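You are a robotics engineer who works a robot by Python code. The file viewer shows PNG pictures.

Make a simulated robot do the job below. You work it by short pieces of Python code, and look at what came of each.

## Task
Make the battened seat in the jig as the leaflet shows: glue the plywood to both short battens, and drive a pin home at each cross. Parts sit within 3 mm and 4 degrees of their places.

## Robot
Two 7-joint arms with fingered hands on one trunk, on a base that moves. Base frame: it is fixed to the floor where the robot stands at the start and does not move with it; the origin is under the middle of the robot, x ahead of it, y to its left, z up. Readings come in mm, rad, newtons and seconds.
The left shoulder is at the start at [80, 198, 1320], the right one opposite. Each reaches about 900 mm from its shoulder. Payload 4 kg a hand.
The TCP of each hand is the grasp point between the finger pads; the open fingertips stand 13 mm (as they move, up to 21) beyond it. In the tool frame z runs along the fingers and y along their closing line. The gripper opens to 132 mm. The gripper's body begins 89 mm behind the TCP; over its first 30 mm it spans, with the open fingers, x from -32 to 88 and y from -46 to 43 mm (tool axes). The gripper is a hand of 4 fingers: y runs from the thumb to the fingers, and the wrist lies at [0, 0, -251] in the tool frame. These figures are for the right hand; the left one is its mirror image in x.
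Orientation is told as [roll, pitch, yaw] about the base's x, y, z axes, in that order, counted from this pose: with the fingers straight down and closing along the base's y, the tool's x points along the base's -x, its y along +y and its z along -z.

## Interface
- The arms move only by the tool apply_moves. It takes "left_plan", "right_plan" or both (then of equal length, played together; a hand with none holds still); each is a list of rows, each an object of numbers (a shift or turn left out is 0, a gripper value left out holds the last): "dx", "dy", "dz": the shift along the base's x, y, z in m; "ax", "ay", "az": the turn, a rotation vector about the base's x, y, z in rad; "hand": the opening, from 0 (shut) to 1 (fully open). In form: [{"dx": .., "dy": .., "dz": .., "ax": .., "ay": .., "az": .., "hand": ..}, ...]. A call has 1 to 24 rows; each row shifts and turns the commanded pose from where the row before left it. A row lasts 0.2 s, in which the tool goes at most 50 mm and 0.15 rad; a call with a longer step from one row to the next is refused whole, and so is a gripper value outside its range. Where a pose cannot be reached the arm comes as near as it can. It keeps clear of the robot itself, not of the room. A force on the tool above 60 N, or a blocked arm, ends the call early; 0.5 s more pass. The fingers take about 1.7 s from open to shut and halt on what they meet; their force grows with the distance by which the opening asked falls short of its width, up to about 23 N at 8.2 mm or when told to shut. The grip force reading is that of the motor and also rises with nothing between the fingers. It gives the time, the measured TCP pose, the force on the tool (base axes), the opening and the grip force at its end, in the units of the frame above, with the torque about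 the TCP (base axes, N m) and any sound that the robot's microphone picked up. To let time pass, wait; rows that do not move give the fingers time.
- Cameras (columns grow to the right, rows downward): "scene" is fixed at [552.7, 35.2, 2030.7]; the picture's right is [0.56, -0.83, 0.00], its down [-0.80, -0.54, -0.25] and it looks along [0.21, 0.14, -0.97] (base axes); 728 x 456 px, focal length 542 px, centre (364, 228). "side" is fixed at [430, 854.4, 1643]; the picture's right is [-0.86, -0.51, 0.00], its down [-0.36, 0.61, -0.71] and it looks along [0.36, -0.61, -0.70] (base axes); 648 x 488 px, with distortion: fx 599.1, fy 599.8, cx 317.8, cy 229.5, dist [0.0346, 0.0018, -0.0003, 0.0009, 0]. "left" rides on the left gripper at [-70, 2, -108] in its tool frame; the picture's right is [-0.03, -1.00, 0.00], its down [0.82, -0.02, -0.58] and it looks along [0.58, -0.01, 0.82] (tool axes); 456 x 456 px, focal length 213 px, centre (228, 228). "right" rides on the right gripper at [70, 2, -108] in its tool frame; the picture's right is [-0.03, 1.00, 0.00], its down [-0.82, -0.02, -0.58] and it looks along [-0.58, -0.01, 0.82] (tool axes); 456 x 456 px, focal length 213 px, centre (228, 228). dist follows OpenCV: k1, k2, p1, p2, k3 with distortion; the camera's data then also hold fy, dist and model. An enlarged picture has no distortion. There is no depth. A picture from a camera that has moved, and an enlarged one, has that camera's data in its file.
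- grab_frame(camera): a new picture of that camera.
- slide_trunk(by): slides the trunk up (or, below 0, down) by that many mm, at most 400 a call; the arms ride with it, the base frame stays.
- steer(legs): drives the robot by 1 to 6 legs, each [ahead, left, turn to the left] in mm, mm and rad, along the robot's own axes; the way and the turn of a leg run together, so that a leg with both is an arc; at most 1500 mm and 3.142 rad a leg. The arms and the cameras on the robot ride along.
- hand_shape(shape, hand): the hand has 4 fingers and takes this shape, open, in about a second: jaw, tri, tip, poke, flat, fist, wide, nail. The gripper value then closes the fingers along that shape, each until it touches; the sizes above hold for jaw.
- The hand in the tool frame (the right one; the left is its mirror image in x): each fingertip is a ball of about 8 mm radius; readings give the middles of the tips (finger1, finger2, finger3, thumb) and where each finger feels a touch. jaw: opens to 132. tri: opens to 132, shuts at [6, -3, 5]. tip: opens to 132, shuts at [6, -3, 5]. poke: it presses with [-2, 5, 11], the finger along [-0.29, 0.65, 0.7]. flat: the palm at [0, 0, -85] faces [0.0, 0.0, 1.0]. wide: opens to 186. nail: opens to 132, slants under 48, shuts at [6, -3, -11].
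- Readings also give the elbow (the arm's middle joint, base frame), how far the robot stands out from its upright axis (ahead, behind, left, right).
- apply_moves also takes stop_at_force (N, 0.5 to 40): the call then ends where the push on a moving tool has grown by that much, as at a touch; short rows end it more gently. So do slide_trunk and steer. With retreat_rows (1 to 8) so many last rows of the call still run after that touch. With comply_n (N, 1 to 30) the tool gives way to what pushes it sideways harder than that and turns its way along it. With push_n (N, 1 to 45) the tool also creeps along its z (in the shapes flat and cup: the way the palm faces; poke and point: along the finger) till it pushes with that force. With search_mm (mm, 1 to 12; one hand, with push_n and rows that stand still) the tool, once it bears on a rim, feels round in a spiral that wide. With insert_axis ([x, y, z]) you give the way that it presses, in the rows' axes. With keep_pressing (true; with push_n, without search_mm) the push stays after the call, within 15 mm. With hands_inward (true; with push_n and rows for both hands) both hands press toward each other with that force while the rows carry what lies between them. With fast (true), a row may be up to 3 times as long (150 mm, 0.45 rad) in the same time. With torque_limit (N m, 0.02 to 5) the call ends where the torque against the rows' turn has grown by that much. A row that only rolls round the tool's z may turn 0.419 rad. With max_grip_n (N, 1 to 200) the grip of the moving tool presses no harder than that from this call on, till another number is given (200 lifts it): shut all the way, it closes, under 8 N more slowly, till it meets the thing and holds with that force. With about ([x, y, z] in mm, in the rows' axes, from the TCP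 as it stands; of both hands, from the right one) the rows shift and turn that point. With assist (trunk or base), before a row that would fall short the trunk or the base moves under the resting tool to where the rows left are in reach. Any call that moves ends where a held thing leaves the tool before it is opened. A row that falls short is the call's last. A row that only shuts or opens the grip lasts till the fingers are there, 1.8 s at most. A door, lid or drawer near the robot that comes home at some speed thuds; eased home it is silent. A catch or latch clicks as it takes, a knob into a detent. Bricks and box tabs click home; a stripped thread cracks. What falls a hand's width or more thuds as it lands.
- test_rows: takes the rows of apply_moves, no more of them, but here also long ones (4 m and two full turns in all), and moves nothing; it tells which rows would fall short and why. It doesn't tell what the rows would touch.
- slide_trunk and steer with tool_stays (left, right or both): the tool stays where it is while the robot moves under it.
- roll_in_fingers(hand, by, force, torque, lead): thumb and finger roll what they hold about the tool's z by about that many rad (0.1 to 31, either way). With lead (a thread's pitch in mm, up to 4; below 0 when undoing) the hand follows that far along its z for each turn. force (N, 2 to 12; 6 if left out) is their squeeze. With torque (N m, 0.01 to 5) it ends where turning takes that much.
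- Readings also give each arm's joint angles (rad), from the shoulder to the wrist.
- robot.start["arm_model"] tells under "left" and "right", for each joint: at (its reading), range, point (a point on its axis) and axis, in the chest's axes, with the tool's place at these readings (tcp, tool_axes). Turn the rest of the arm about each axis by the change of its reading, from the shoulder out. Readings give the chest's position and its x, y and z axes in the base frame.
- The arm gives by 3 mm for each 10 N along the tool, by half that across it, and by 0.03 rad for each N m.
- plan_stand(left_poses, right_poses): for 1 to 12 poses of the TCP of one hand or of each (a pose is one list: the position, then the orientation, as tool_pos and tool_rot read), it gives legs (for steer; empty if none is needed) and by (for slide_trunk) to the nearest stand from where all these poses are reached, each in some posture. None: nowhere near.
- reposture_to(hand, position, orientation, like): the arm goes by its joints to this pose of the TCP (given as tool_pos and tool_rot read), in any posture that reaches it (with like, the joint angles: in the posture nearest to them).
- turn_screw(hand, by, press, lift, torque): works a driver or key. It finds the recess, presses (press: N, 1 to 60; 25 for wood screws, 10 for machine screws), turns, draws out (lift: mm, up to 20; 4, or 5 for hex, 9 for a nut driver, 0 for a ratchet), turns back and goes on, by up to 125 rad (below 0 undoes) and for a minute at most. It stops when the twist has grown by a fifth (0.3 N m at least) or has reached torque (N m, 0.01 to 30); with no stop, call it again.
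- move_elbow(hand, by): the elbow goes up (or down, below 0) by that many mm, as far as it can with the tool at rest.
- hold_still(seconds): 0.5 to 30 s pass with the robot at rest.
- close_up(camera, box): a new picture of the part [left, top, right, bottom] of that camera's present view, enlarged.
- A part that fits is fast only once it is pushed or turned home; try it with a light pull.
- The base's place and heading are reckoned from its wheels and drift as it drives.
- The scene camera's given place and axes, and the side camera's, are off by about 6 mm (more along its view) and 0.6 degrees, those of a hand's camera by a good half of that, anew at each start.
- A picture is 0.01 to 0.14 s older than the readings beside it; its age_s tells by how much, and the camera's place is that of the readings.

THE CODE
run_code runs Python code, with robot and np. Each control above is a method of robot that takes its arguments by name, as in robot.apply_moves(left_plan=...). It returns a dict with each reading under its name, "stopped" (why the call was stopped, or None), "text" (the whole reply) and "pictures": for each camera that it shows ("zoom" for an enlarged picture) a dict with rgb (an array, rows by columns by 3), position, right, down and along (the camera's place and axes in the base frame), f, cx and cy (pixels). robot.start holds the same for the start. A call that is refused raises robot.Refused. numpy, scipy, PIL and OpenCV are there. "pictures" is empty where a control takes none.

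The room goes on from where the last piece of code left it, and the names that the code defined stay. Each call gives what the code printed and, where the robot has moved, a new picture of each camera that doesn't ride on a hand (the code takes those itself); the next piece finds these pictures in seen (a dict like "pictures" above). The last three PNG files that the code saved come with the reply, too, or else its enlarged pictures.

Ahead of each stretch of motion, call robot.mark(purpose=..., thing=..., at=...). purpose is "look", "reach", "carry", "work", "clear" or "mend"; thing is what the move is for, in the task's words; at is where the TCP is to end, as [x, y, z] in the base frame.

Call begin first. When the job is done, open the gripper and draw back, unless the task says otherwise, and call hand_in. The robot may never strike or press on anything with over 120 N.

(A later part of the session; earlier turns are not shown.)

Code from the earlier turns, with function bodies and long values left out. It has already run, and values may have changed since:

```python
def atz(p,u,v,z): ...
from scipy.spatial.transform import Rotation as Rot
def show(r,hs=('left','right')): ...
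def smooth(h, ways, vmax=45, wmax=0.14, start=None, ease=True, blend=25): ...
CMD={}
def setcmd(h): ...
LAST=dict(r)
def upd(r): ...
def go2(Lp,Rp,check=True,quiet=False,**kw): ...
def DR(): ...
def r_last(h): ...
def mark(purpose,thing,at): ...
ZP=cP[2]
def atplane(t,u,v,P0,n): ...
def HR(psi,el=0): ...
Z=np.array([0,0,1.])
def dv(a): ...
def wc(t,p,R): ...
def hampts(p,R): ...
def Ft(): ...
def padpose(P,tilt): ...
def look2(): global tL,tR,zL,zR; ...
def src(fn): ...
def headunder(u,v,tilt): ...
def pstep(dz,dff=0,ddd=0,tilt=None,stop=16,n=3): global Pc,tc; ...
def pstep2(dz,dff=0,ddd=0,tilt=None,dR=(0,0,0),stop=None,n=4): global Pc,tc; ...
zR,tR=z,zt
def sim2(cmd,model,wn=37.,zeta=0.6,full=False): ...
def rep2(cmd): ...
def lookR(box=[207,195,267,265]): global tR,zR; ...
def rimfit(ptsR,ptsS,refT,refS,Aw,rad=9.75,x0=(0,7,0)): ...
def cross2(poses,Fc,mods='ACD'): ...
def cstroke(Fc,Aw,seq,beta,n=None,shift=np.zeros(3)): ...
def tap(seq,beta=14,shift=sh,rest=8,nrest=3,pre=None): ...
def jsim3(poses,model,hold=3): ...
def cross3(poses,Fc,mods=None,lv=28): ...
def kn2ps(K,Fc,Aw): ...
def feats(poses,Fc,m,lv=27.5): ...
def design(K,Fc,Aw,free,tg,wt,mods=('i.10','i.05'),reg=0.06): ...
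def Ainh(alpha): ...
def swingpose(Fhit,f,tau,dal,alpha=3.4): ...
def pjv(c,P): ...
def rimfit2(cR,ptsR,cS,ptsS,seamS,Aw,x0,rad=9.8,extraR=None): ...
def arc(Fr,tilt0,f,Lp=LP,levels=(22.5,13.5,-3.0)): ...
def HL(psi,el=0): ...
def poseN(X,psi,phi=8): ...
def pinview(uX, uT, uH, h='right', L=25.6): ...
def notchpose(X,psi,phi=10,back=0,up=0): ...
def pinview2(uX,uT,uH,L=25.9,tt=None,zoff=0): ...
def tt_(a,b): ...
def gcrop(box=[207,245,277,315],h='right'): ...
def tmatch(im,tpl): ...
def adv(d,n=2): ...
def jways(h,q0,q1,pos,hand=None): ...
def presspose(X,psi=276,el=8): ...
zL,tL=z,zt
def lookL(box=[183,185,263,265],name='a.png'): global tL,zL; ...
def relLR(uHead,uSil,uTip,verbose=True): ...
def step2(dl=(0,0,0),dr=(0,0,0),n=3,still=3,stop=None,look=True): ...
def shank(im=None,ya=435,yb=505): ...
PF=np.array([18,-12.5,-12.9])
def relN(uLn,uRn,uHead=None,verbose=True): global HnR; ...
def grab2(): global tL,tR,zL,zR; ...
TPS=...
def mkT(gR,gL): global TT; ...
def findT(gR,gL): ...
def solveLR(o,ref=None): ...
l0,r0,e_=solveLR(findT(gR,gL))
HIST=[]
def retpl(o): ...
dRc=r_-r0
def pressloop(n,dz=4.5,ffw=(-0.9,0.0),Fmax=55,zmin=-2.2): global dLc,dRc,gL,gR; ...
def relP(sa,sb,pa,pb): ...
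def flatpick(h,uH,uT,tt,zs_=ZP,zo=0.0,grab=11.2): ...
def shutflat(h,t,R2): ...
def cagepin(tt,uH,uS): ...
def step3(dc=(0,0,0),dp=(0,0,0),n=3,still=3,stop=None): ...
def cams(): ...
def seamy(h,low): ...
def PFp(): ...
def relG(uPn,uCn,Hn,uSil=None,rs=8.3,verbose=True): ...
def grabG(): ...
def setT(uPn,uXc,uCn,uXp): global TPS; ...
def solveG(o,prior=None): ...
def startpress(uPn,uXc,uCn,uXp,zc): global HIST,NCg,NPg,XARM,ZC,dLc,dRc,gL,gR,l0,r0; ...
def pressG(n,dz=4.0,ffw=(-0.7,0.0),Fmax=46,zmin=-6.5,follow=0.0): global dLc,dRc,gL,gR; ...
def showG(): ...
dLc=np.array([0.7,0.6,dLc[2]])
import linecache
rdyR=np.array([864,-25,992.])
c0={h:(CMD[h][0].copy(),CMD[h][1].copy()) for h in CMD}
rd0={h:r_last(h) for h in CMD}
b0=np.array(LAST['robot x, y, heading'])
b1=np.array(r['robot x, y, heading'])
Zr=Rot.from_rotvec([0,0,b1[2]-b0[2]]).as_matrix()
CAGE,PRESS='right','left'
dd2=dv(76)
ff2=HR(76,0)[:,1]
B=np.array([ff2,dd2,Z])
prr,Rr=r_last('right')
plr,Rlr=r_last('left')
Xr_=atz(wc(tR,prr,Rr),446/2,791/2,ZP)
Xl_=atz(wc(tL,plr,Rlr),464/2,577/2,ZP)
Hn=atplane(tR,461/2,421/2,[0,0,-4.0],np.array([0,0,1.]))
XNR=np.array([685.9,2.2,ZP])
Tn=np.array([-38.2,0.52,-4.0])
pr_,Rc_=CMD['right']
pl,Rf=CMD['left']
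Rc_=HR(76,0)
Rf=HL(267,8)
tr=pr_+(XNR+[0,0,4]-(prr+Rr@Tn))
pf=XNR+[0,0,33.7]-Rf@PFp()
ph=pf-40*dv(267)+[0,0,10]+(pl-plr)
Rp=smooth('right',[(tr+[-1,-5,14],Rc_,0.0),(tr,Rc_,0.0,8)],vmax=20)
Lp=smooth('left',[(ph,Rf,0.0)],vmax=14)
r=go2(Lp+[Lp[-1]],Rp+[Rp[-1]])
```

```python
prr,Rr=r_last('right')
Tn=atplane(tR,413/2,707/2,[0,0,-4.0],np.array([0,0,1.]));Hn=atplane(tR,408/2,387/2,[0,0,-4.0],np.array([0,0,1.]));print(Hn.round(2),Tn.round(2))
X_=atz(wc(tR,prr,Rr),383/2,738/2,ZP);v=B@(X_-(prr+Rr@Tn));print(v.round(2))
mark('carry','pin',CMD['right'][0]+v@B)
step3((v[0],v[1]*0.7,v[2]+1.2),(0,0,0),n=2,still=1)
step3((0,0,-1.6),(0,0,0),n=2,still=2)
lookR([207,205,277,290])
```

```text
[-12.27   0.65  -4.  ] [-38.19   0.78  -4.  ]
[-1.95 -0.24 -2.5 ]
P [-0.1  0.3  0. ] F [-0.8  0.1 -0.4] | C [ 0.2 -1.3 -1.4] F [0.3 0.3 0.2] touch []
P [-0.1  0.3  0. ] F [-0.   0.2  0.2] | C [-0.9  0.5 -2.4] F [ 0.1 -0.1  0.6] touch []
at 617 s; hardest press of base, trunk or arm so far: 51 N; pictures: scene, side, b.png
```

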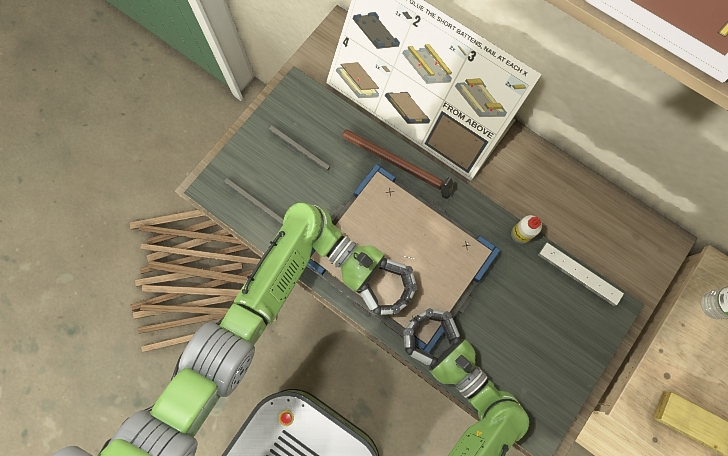

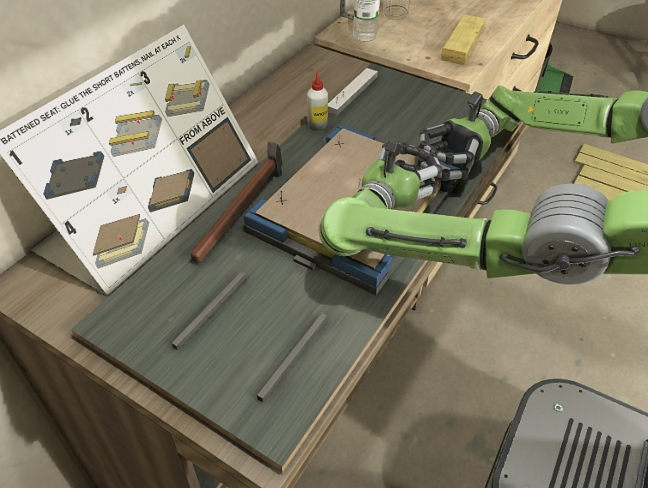

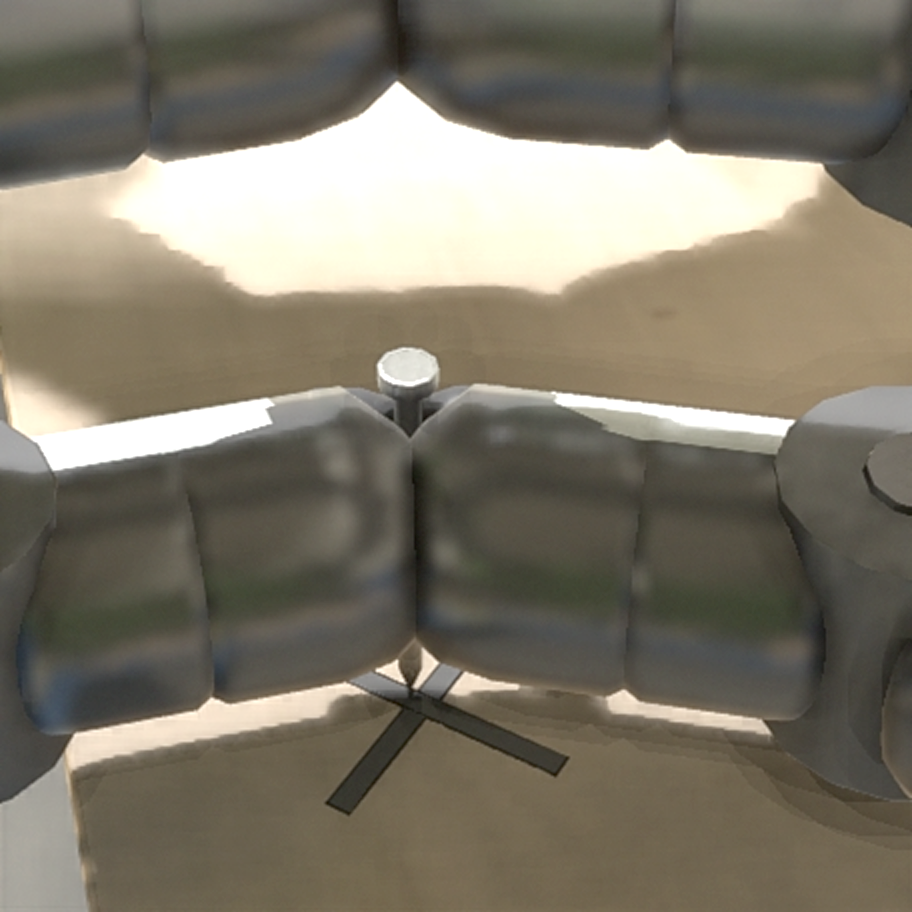

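```python
Hn=atplane(tR,408/2,367/2,[0,0,-4.0],np.array([0,0,1.]));print(Hn.round(2))
prr,Rr=r_last('right');plr,Rlr=r_last('left')
v=B@(plr+Rlr@PFp()-(XNR+[0,0,26.2]));print('PF-head by readings',v.round(1))
mark('work','pin',CMD['right'][0]-[0,0,5])
step3((0.2,-0.6,-5.0),(-v[0]*0.6,-(v[1]-16),-(v[2]-11)),n=4,still=2)
BXR=[207,185,287,275];BXL=[203,200,283,295]
lookR(BXR);lookL([193,185,293,295],'a.png')
```

```text
[-10.83   0.66  -4.  ]
PF-head by readings [-6.7 39.8 15.9]
P [  3.6 -25.1  -5. ] F [-0.   0.1  0.1] | C [-0.4 -1.4 -6.6] F [-0.1  0.8  4.2] touch []
at 618 s; hardest press of base, trunk or arm so far: 51 N; pictures: scene, side, b.png, a.png
```

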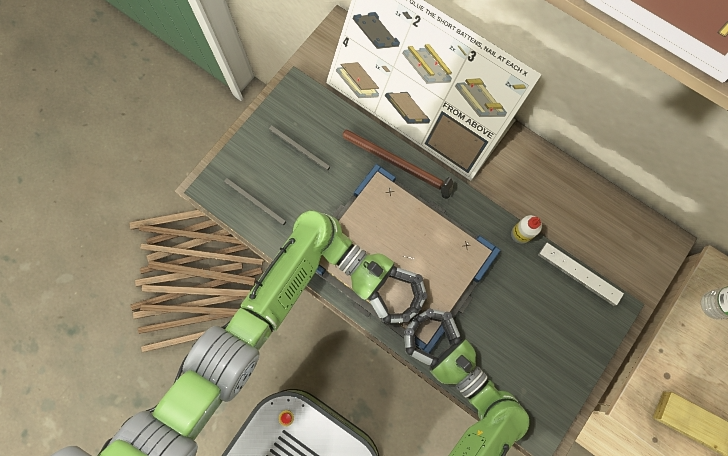

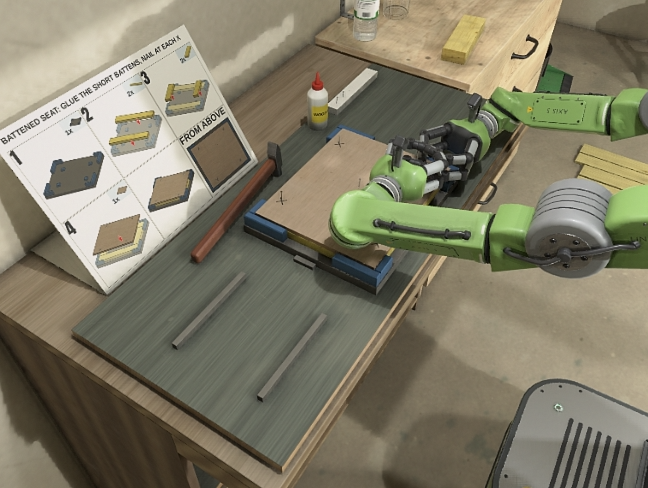

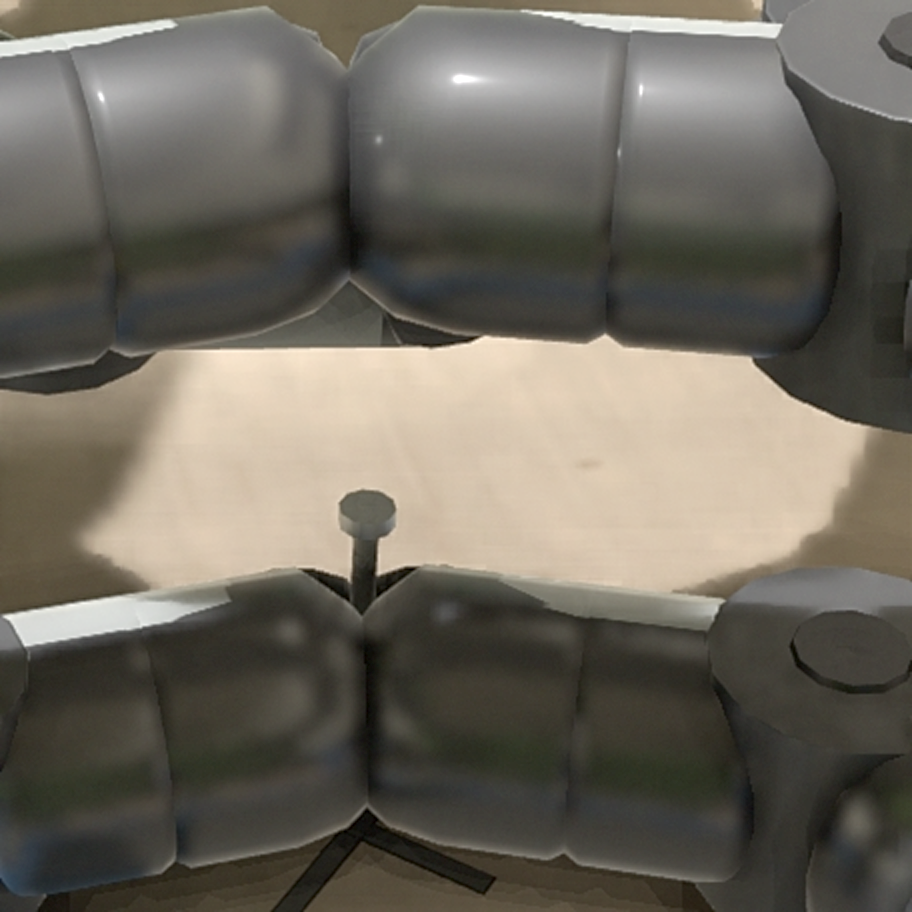

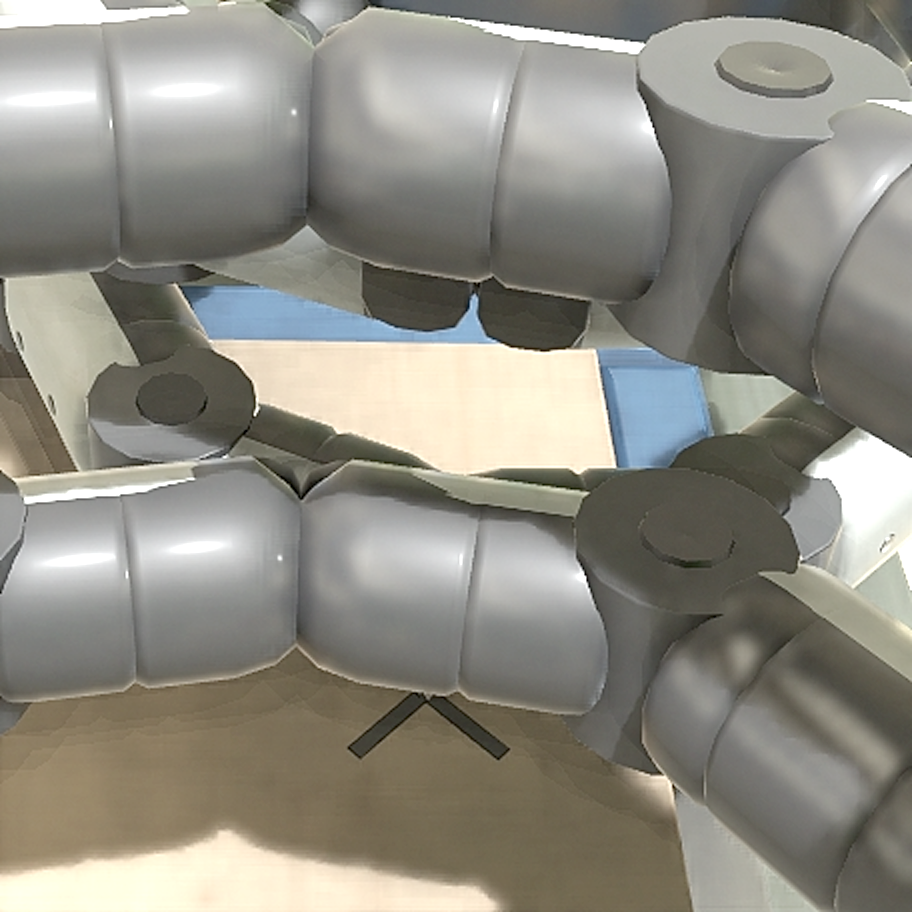

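```python
Hn,Tn,ln=cagepin(tR,(367,506),(364,605))
v=relG(None,(476,284),Hn,uSil=(330,347),rs=10.1)
mark('reach','pin',CMD['left'][0]-(v-[0,2,9.5])@B)
step3((0,0,-0.8),(-v[0],-(v[1]-2.5),-(v[2]-9.8)),n=3,still=3)
BXR=[207,185,287,275];BXL=[203,215,283,295]
lookR(BXR);lookL(BXL,'a.png')
```

```text
head [-7.6  1.1 -4. ] tip [-33.79   0.33  -4.  ] lean toward +y 1.7
PF-head [-4.79 17.35 12.02] res [ 0.  0. -0.] 
P [  9.  -38.8  -6.4] F [ 0.2 -0.3  0. ] | C [-1.7 -1.5 -8. ] F [-0.3 -0.1  5. ] touch []
at 620 s; hardest press of base, trunk or arm so far: 51 N; pictures: scene, side, b.png, a.png
```

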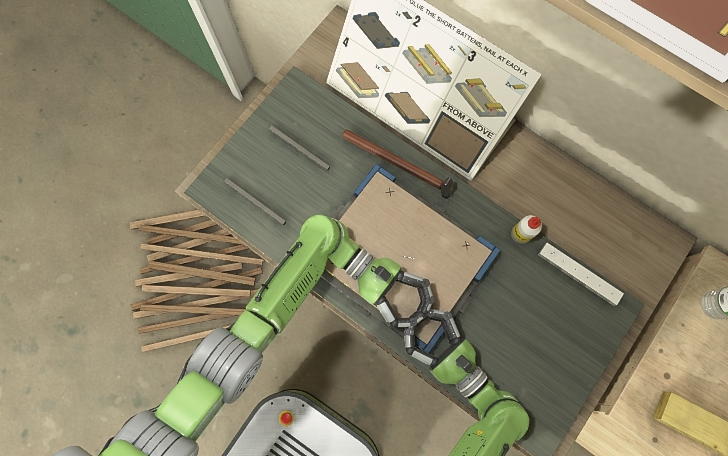

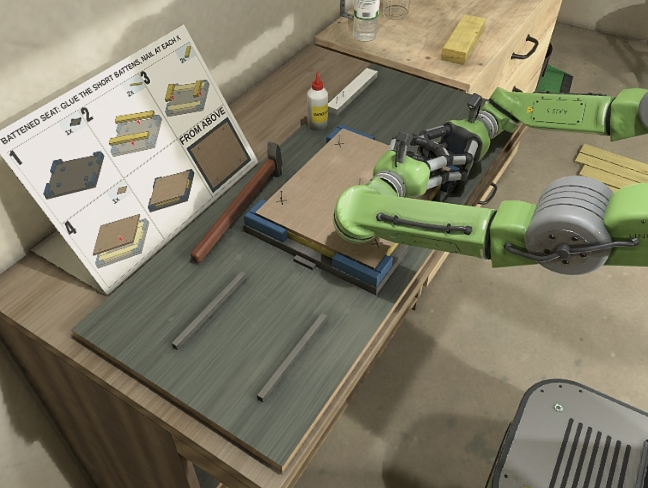

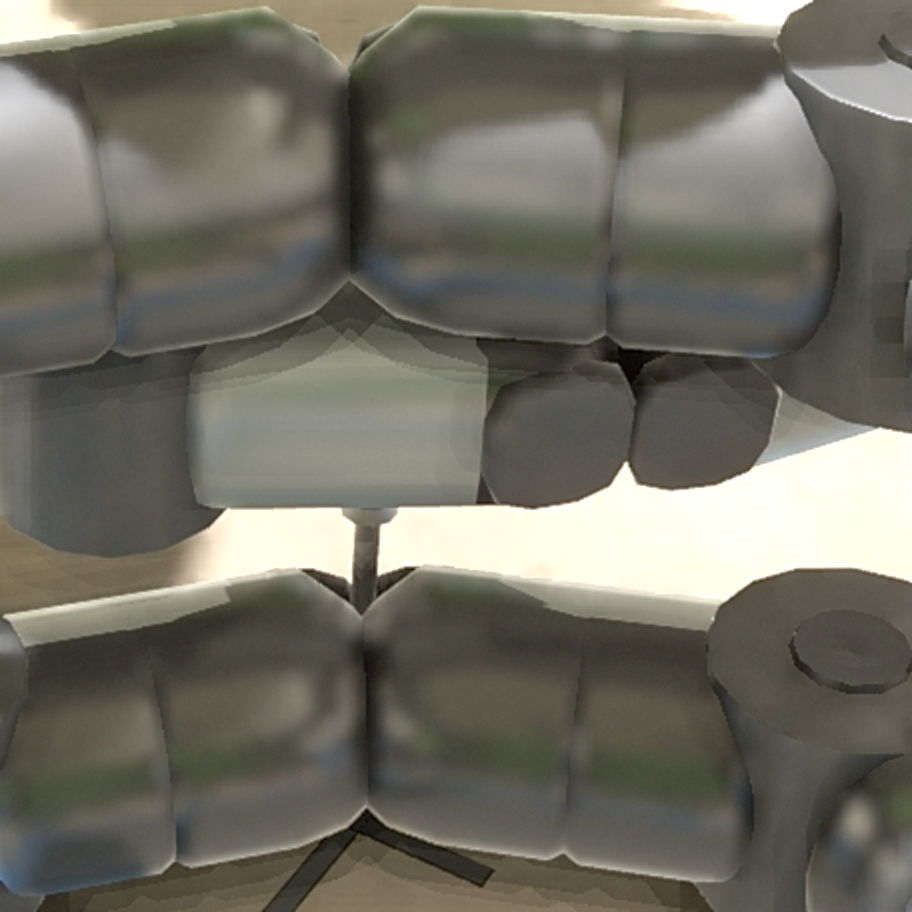

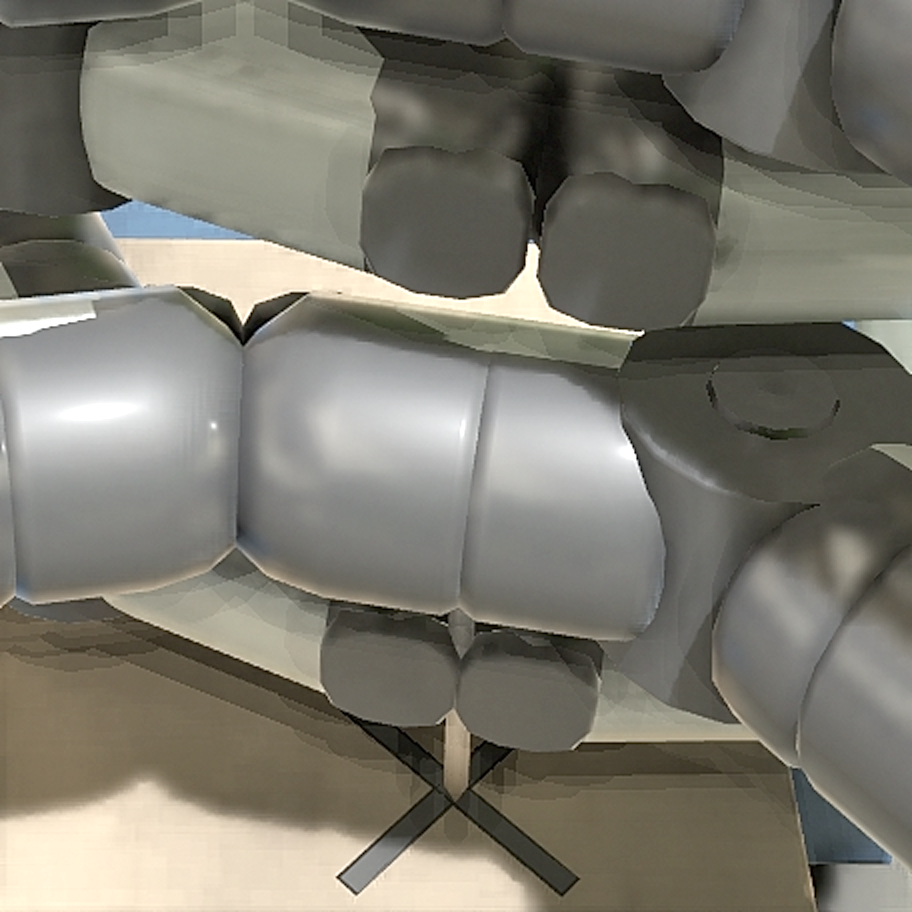

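```python
Hn,Tn,ln=cagepin(tR,(369,499),(365,605))
v=relG((633,426),(537,236),Hn,uSil=(350,507),rs=10.1)
print(LAST['left_fingertips'],LAST['right_fingertips'],PFp(),PF)
```

```text
head [-7.09  1.22 -4.  ] tip [-33.28   0.3   -4.  ] lean toward +y 2.0
PF-head [-0.07  2.23 10.25] res [ 0.21  0.07 -0.23  0.01 -0.  ] ('silhouette radius', np.float64(9.96))
[[-18.3, 4.9, -10.4], [18.0, 5.4, -11.2], [18.8, -5.9, -10.8], [-18.1, -6.3, -10.1]] [[17.9, 4.6, -10.8], [-17.5, 6.5, -10.1], [-18.8, -5.8, -9.1], [17.8, -6.9, -11.8]] [ 18.  -12.5 -12.9] [ 18.  -12.5 -12.9]
at 620 s; hardest press of base, trunk or arm so far: 51 N; pictures: none, as the robot has not moved
```

```python
mark('work','pin',CMD['left'][0]-[0,0,3])
step3((-0.2,0,0),(-0.1,-2.2,-1.2),n=2,still=0)
step3((0,0,0),(0,0,-2.0),n=2,still=3)
lookR(BXR);lookL(BXL,'a.png')
```

```text
P [  9.2 -42.3  -7.8] F [-0.2  0.9  1. ] | C [-2.  -1.8 -8. ] F [1.  0.5 4.1] touch []
P [ 10.2 -40.9  -8.5] F [0.3 0.1 2.7] | C [-2.1 -1.9 -8. ] F [0.8 0.5 4.5] touch []
at 621 s; hardest press of base, trunk or arm so far: 51 N; pictures: scene, side, b.png, a.png
```

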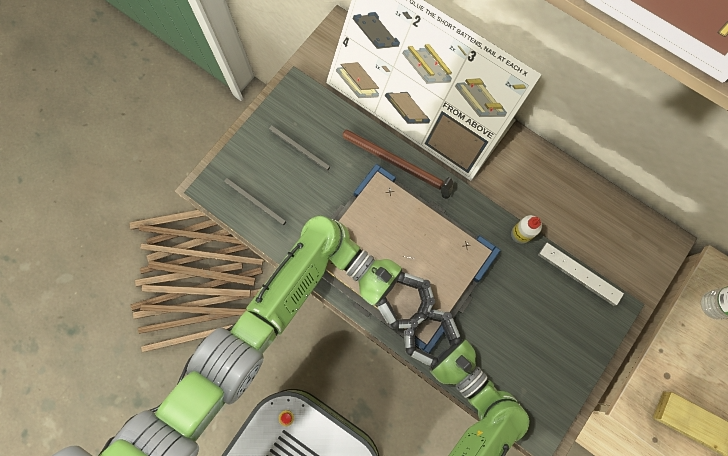

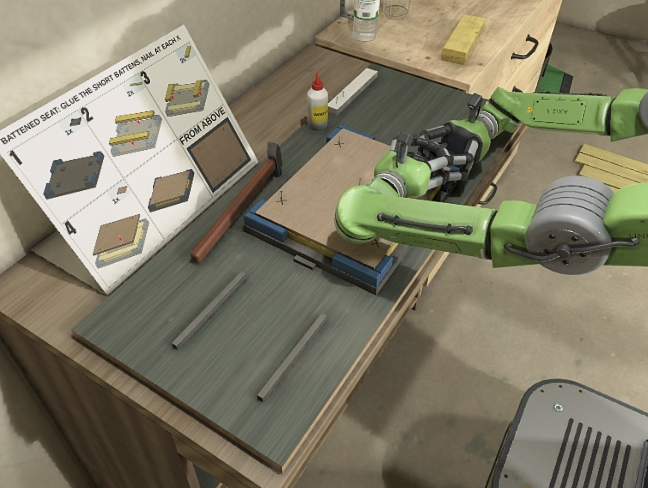

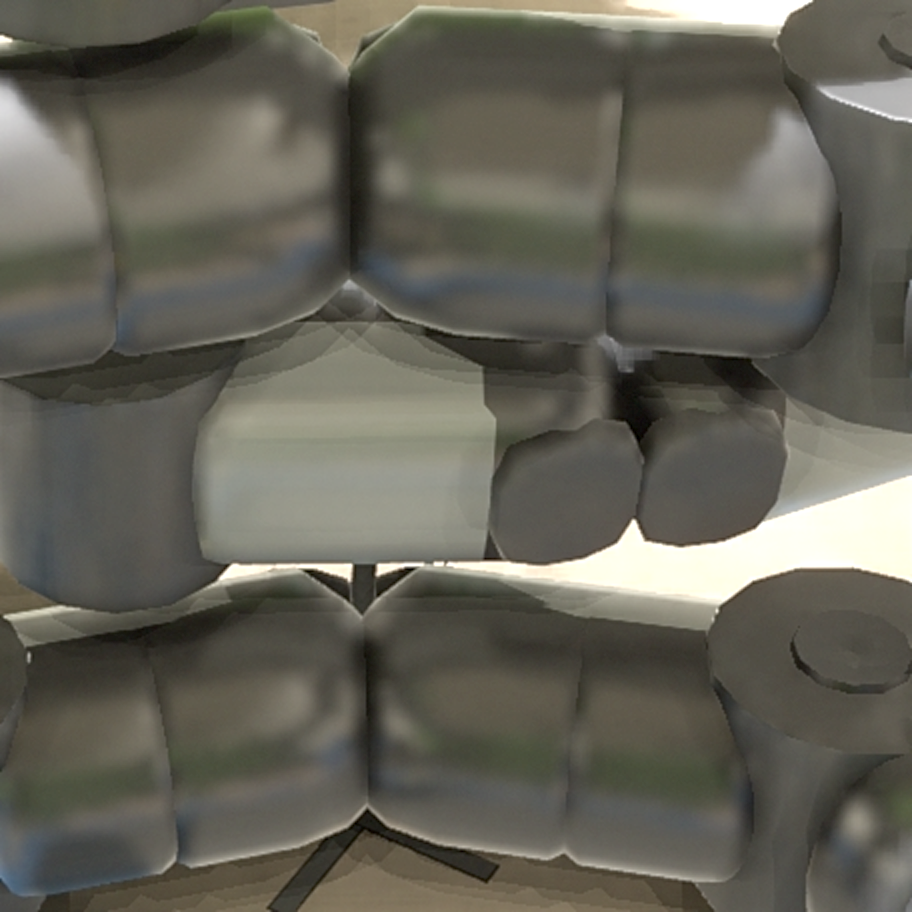

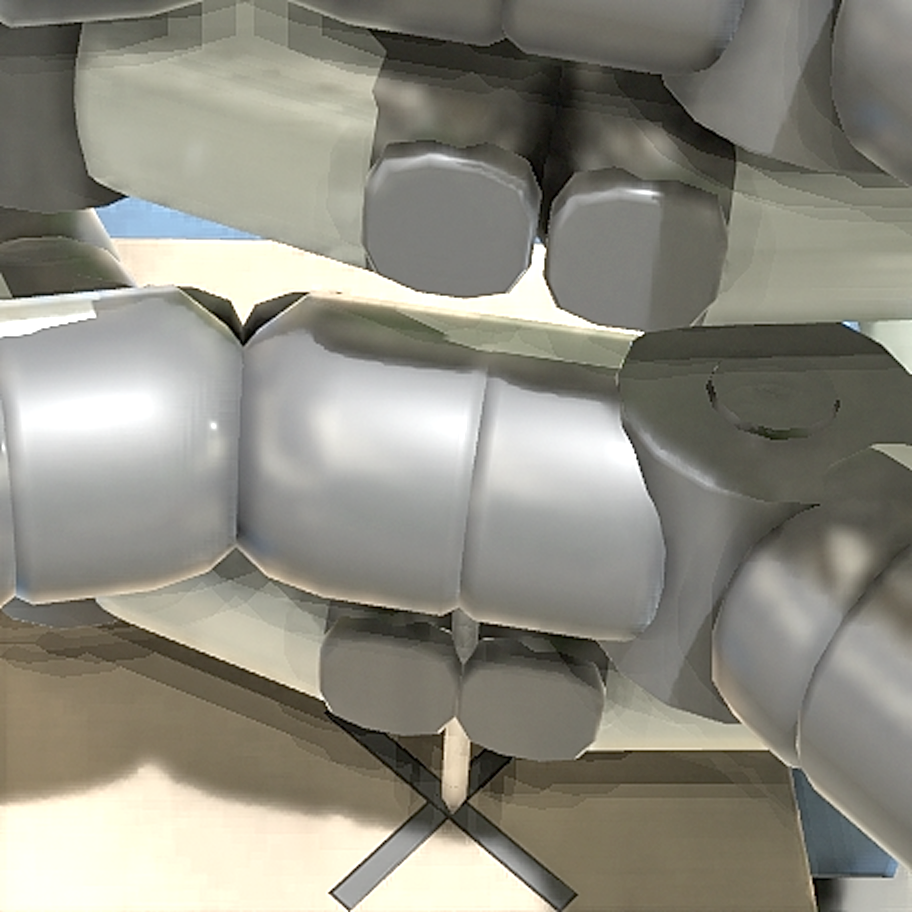

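```python
Hn[1]=0.9
v=relG((640,482),(545,234),Hn,uSil=(350,562),rs=10.1)
Z00=r_last(CAGE)[0][2];startpress((640,482),(484,868),(545,234),(453,814),15.3)
mark('work','pin',CMD[PRESS][0]-[0,0,25])
pressG(4,dz=3.5,ffw=(-0.8,-0.1),zmin=-2.8,Fmax=26)
```

```text
PF-head [0.56 0.13 7.95] res [ 0.08  0.03 -0.1   0.01 -0.  ] ('silhouette radius', np.float64(9.95))
start [ 1.96 -2.32 34.15] [ 0.48 -2.43 15.3 ] 0.1
P [  9.8 -40.7 -10.2] F [-0.6 -0.2  9.2] | C [-0.5 -2.7 -7. ] F [1.7 1.  3.7] touch []
   cmd [-0.7 -0.1 -3.5] [0. 0. 0.] dP [ 0.24  0.61 -0.81] dC [-0.16  0.1   0.04] res 0.17 [0.99, 0.73, 0.97, 0.98]
P [  9.8 -40.5 -10.7] F [-0.3 -0.6 16. ] | C [-0.2 -2.5 -7.1] F [1.7 0.8 3.1] touch [[20.6, -8.6, -12.2]]
   cmd [-0.9 -0.5 -3.5] [0.4 0.2 0. ] dP [ 0.11  0.87 -1.11] dC [0.16 0.24 0.02] res 0.15 [0.82, 0.96, 0.96, 0.98]
P [ 10.5 -40.7 -11.5] F [ 0.2  0.1 22.6] | C [-0.3 -2.6 -7.1] F [1.6 0.2 2.9] touch [[22.0, -9.9, -11.3]]
   cmd [-0.8 -0.7 -3.5] [0.4 0.2 0. ] dP [ 0.24  0.16 -1.36] dC [ 0.07 -0.03  0.12] res 0.14 [0.99, 0.85, 0.95, 0.98]
P [ 10.2 -41.4 -13.8] F [-0.1 -0.5 27.8] | C [-1.  -2.4 -8.2] F [2.1 0.4 0.9] touch [[20.6, -10.1, -11.9], [-10.7, -27.0, -14.1]]
   cmd [-0.9 -0.2 -3.5] [0.4 0.  0. ] dP [ 0.46  0.35 -3.18] dC [-0.18  0.03 -0.68] res 0.16 [0.98, 0.8, 0.97, 0.91]
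at 626 s; hardest press of base, trunk or arm so far: 51 N; pictures: scene, side, a.png, b.png
```

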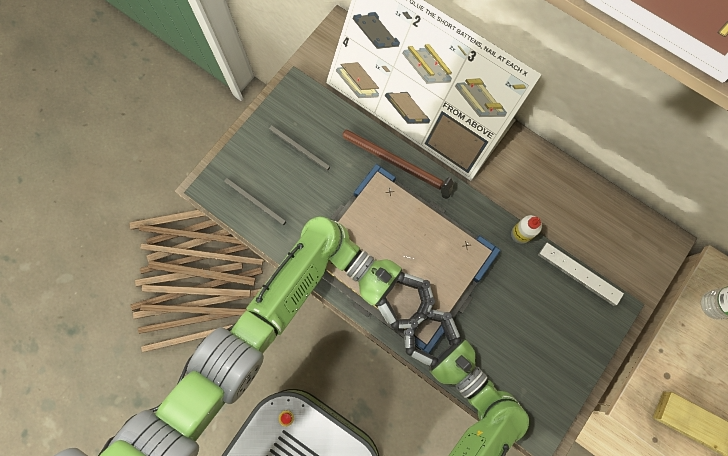

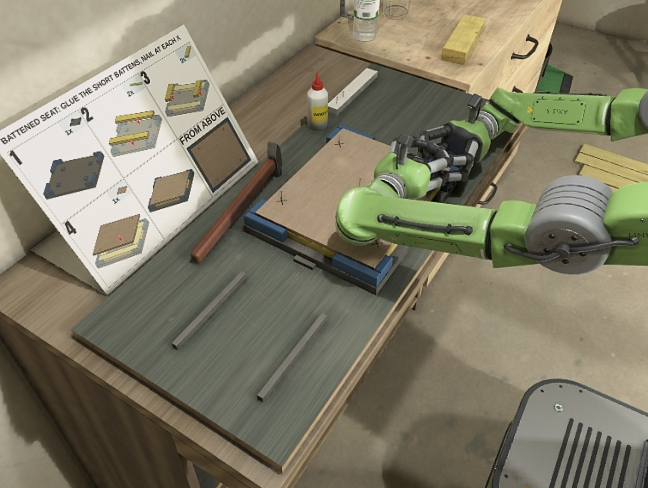

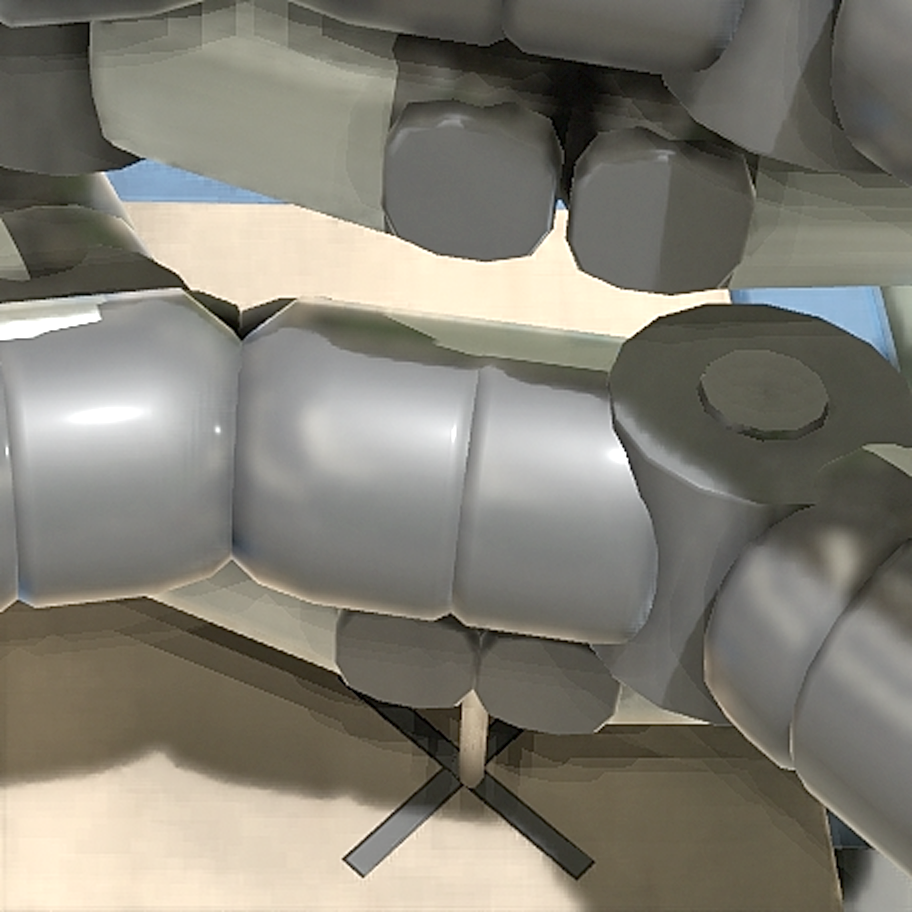

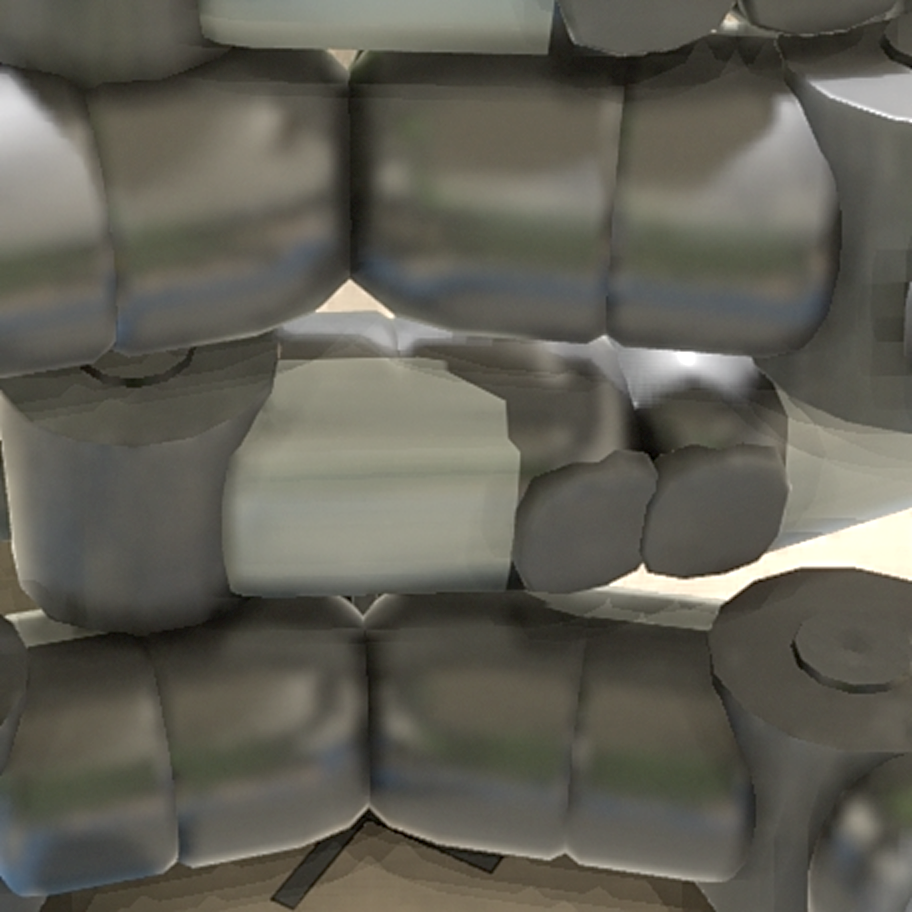

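```python
pressG(4,dz=4,ffw=(-0.8,-0.2),Fmax=48.5,zmin=-7,follow=1.2)
```

```text
P [ 11.3 -42.2 -13.6] F [-1.2 -0.3 36.1] | C [-1.1 -2.5 -8.7] F [3.5 0.6 0.4] touch [[21.4, -10.9, -12.7], [-11.7, -27.6, -13.9]]
   cmd [-1.1 -0.4 -4. ] [ 0.5  0.1 -1.2] dP [ 0.81  0.71 -3.2 ] dC [-0.15  0.36 -0.53] res 0.1 [0.99, 0.93, 0.99, 0.74]
P [  9.2 -41.1 -14.7] F [ 0.   0.2 41.9] | C [-0.8 -1.7 -9.9] F [ 2.2 -1.   2.1] touch [[20.7, -11.1, -12.8], [-11.0, -27.1, -13.4]]
   cmd [-1.4 -0.7 -4. ] [ 0.7  0.1 -1.2] dP [ 0.67 -1.72 -6.99] dC [ 0.39 -2.03 -4.34] res 0.83 [0.98, 0.84, 0.98, 0.95]
P [  9.2 -40.9 -14.9] F [ 2.1 -0.7 38.9] | C [ -1.9  -0.8 -10.3] F [0.3 0.6 3.1] touch [[20.9, -10.2, -12.3], [-10.5, -26.6, -12.4]]
   cmd [-0.5  1.2  0. ] [ 0.5 -0.2 -1.2] dP [-0.17 -0.95 -7.09] dC [ 0.44 -1.65 -4.84] res 1.07 [0.98, 0.85, 0.93, 0.95]
at 629 s; hardest press of base, trunk or arm so far: 51 N; pictures: scene, side, a.png, b.png
```

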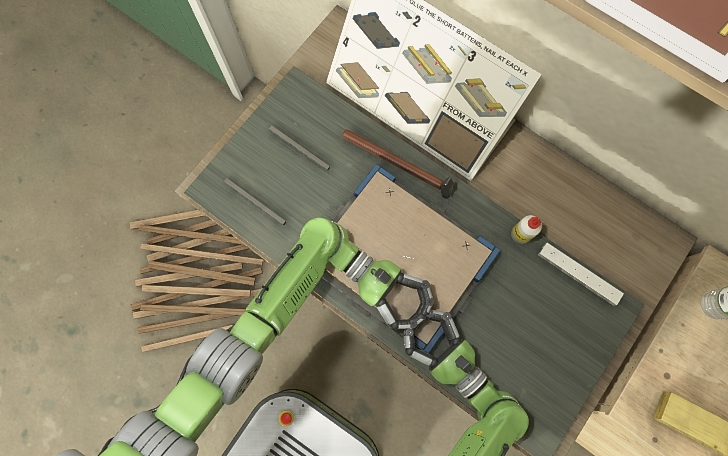

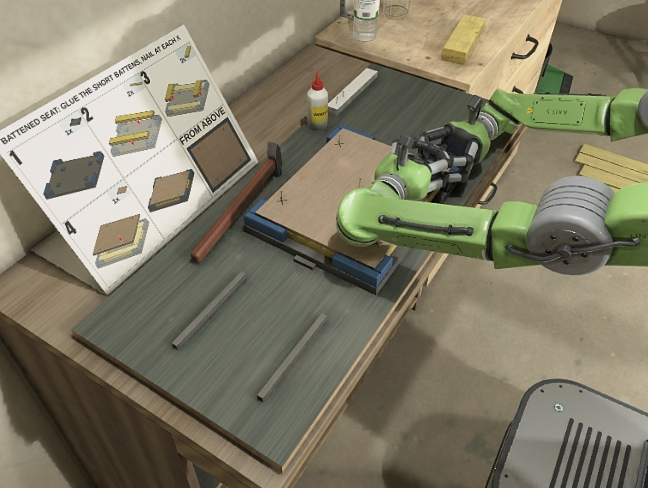

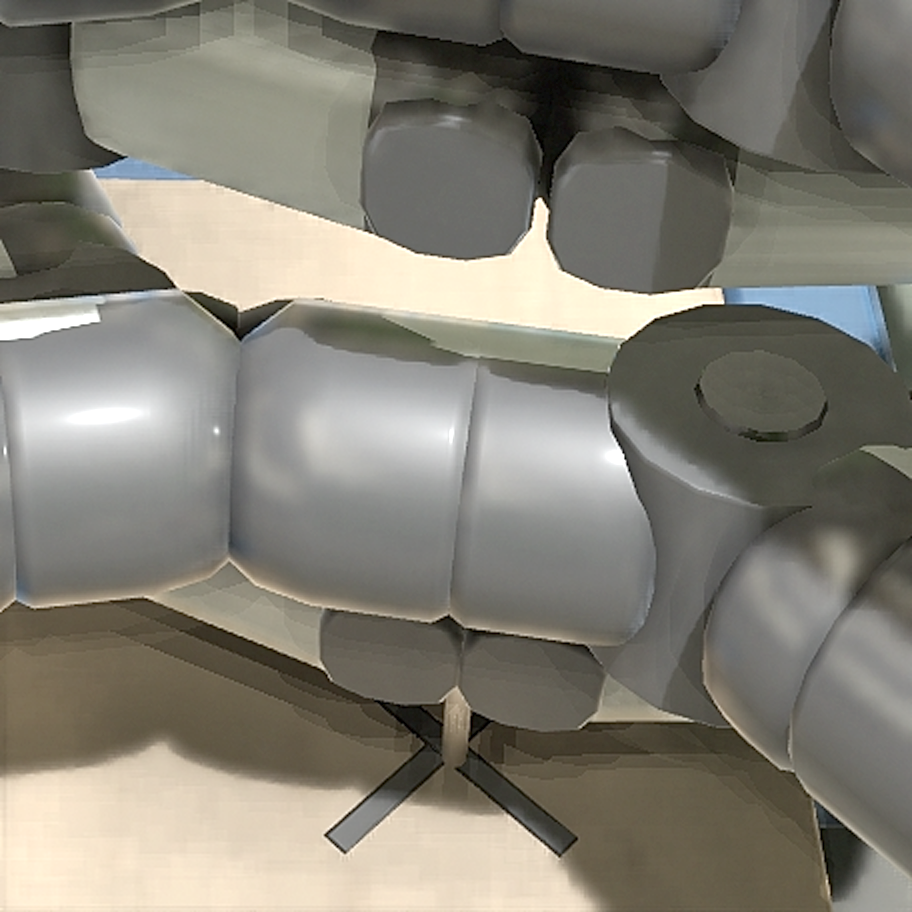

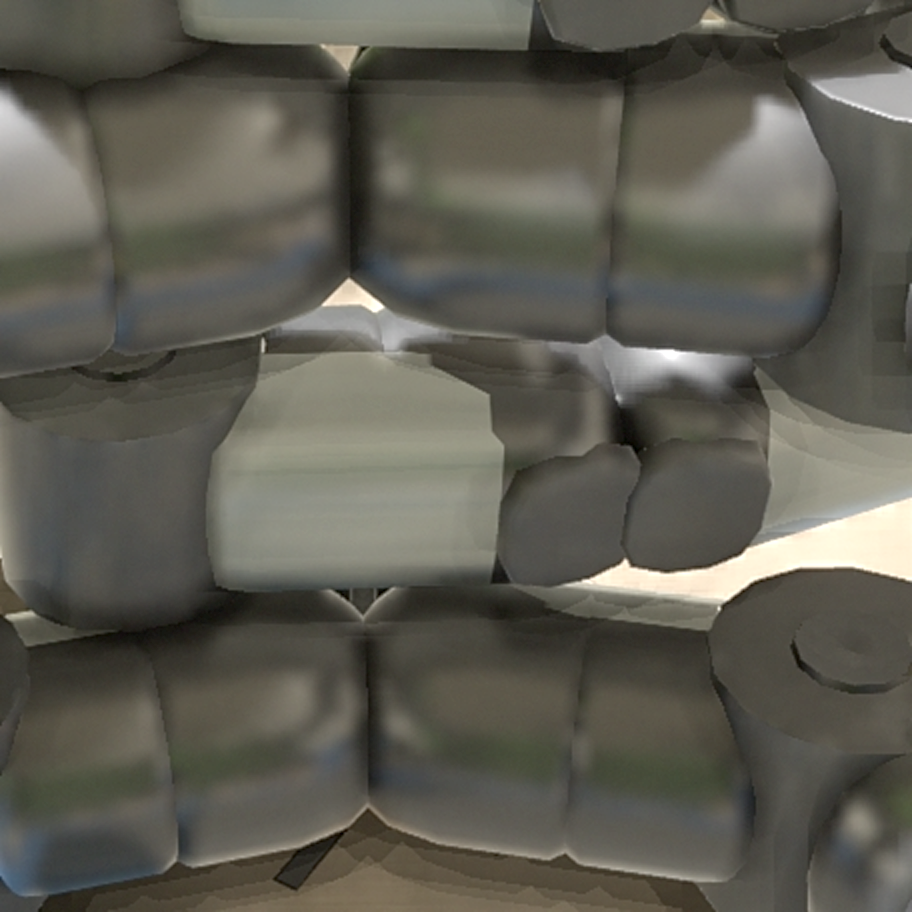

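```python
XARM=None;TT.pop('Xr',None);TPS.pop('Xr',None)
for d,dr in [((-0.4,-0.7,-4),(0,0,-0.4)),((-0.7,-0.2,-3.0),(0,0,-0.5))]:
    r,fl,fr=step3(dr,d,n=2,still=3);HIST.append((d,dr,fl,fr,dLc,dRc))
    gR,gL=grabG();o=findT(gR,gL);print({k:(np.round(o[k][0],1),round(o[k][1],2)) for k in o})
    l,r_,e_,_=solveG(o,ZC+(r_last(CAGE)[0][2]-Z00)*0.9);print((l-l0).round(2),(r_-r0).round(2),e_)
    if fl[2]>49.5 or abs((l-l0)[0])>1.5 or r['stopped']: break
print(np.sum([h[0] for h in HIST],0))
```

```text
P [  9.8 -40.8 -15.2] F [ 1.3 -0.8 47.7] | C [ -2.4  -1.5 -10.6] F [1.9 1.  1.8] touch [[21.0, -11.2, -11.8], [-11.2, -27.5, -13.9]]
{'Ln': (array([634.5, 512.2]), 0.99), 'Rn': (array([553.4, 195.7]), 0.94), 'Xl': (array([453.8, 754.5]), 0.99)}
[-0.61  0.92 -4.75] [-0.6   0.46 -2.34] 0.07205839551567503
P [  9.3 -41.1 -14.8] F [ 0.3 -1.  52.5] | C [ -2.5  -0.6 -11. ] F [ 3.5  1.6 -0.8] touch [[20.2, -10.9, -13.2], [-11.0, -27.3, -14.5]]
{'Ln': (array([641. , 510.4]), 0.98), 'Rn': (array([562.8, 192.6]), 0.9), 'Xl': (array([459.1, 743.8]), 0.97)}
[-0.38  1.45 -5.22] [-0.8   0.72 -2.7 ] 0.11263803011703051
[ -7.27756346  -2.33157943 -29.        ]
at 631 s; hardest press of base, trunk or arm so far: 51 N; pictures: scene, side, a.png, b.png
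```

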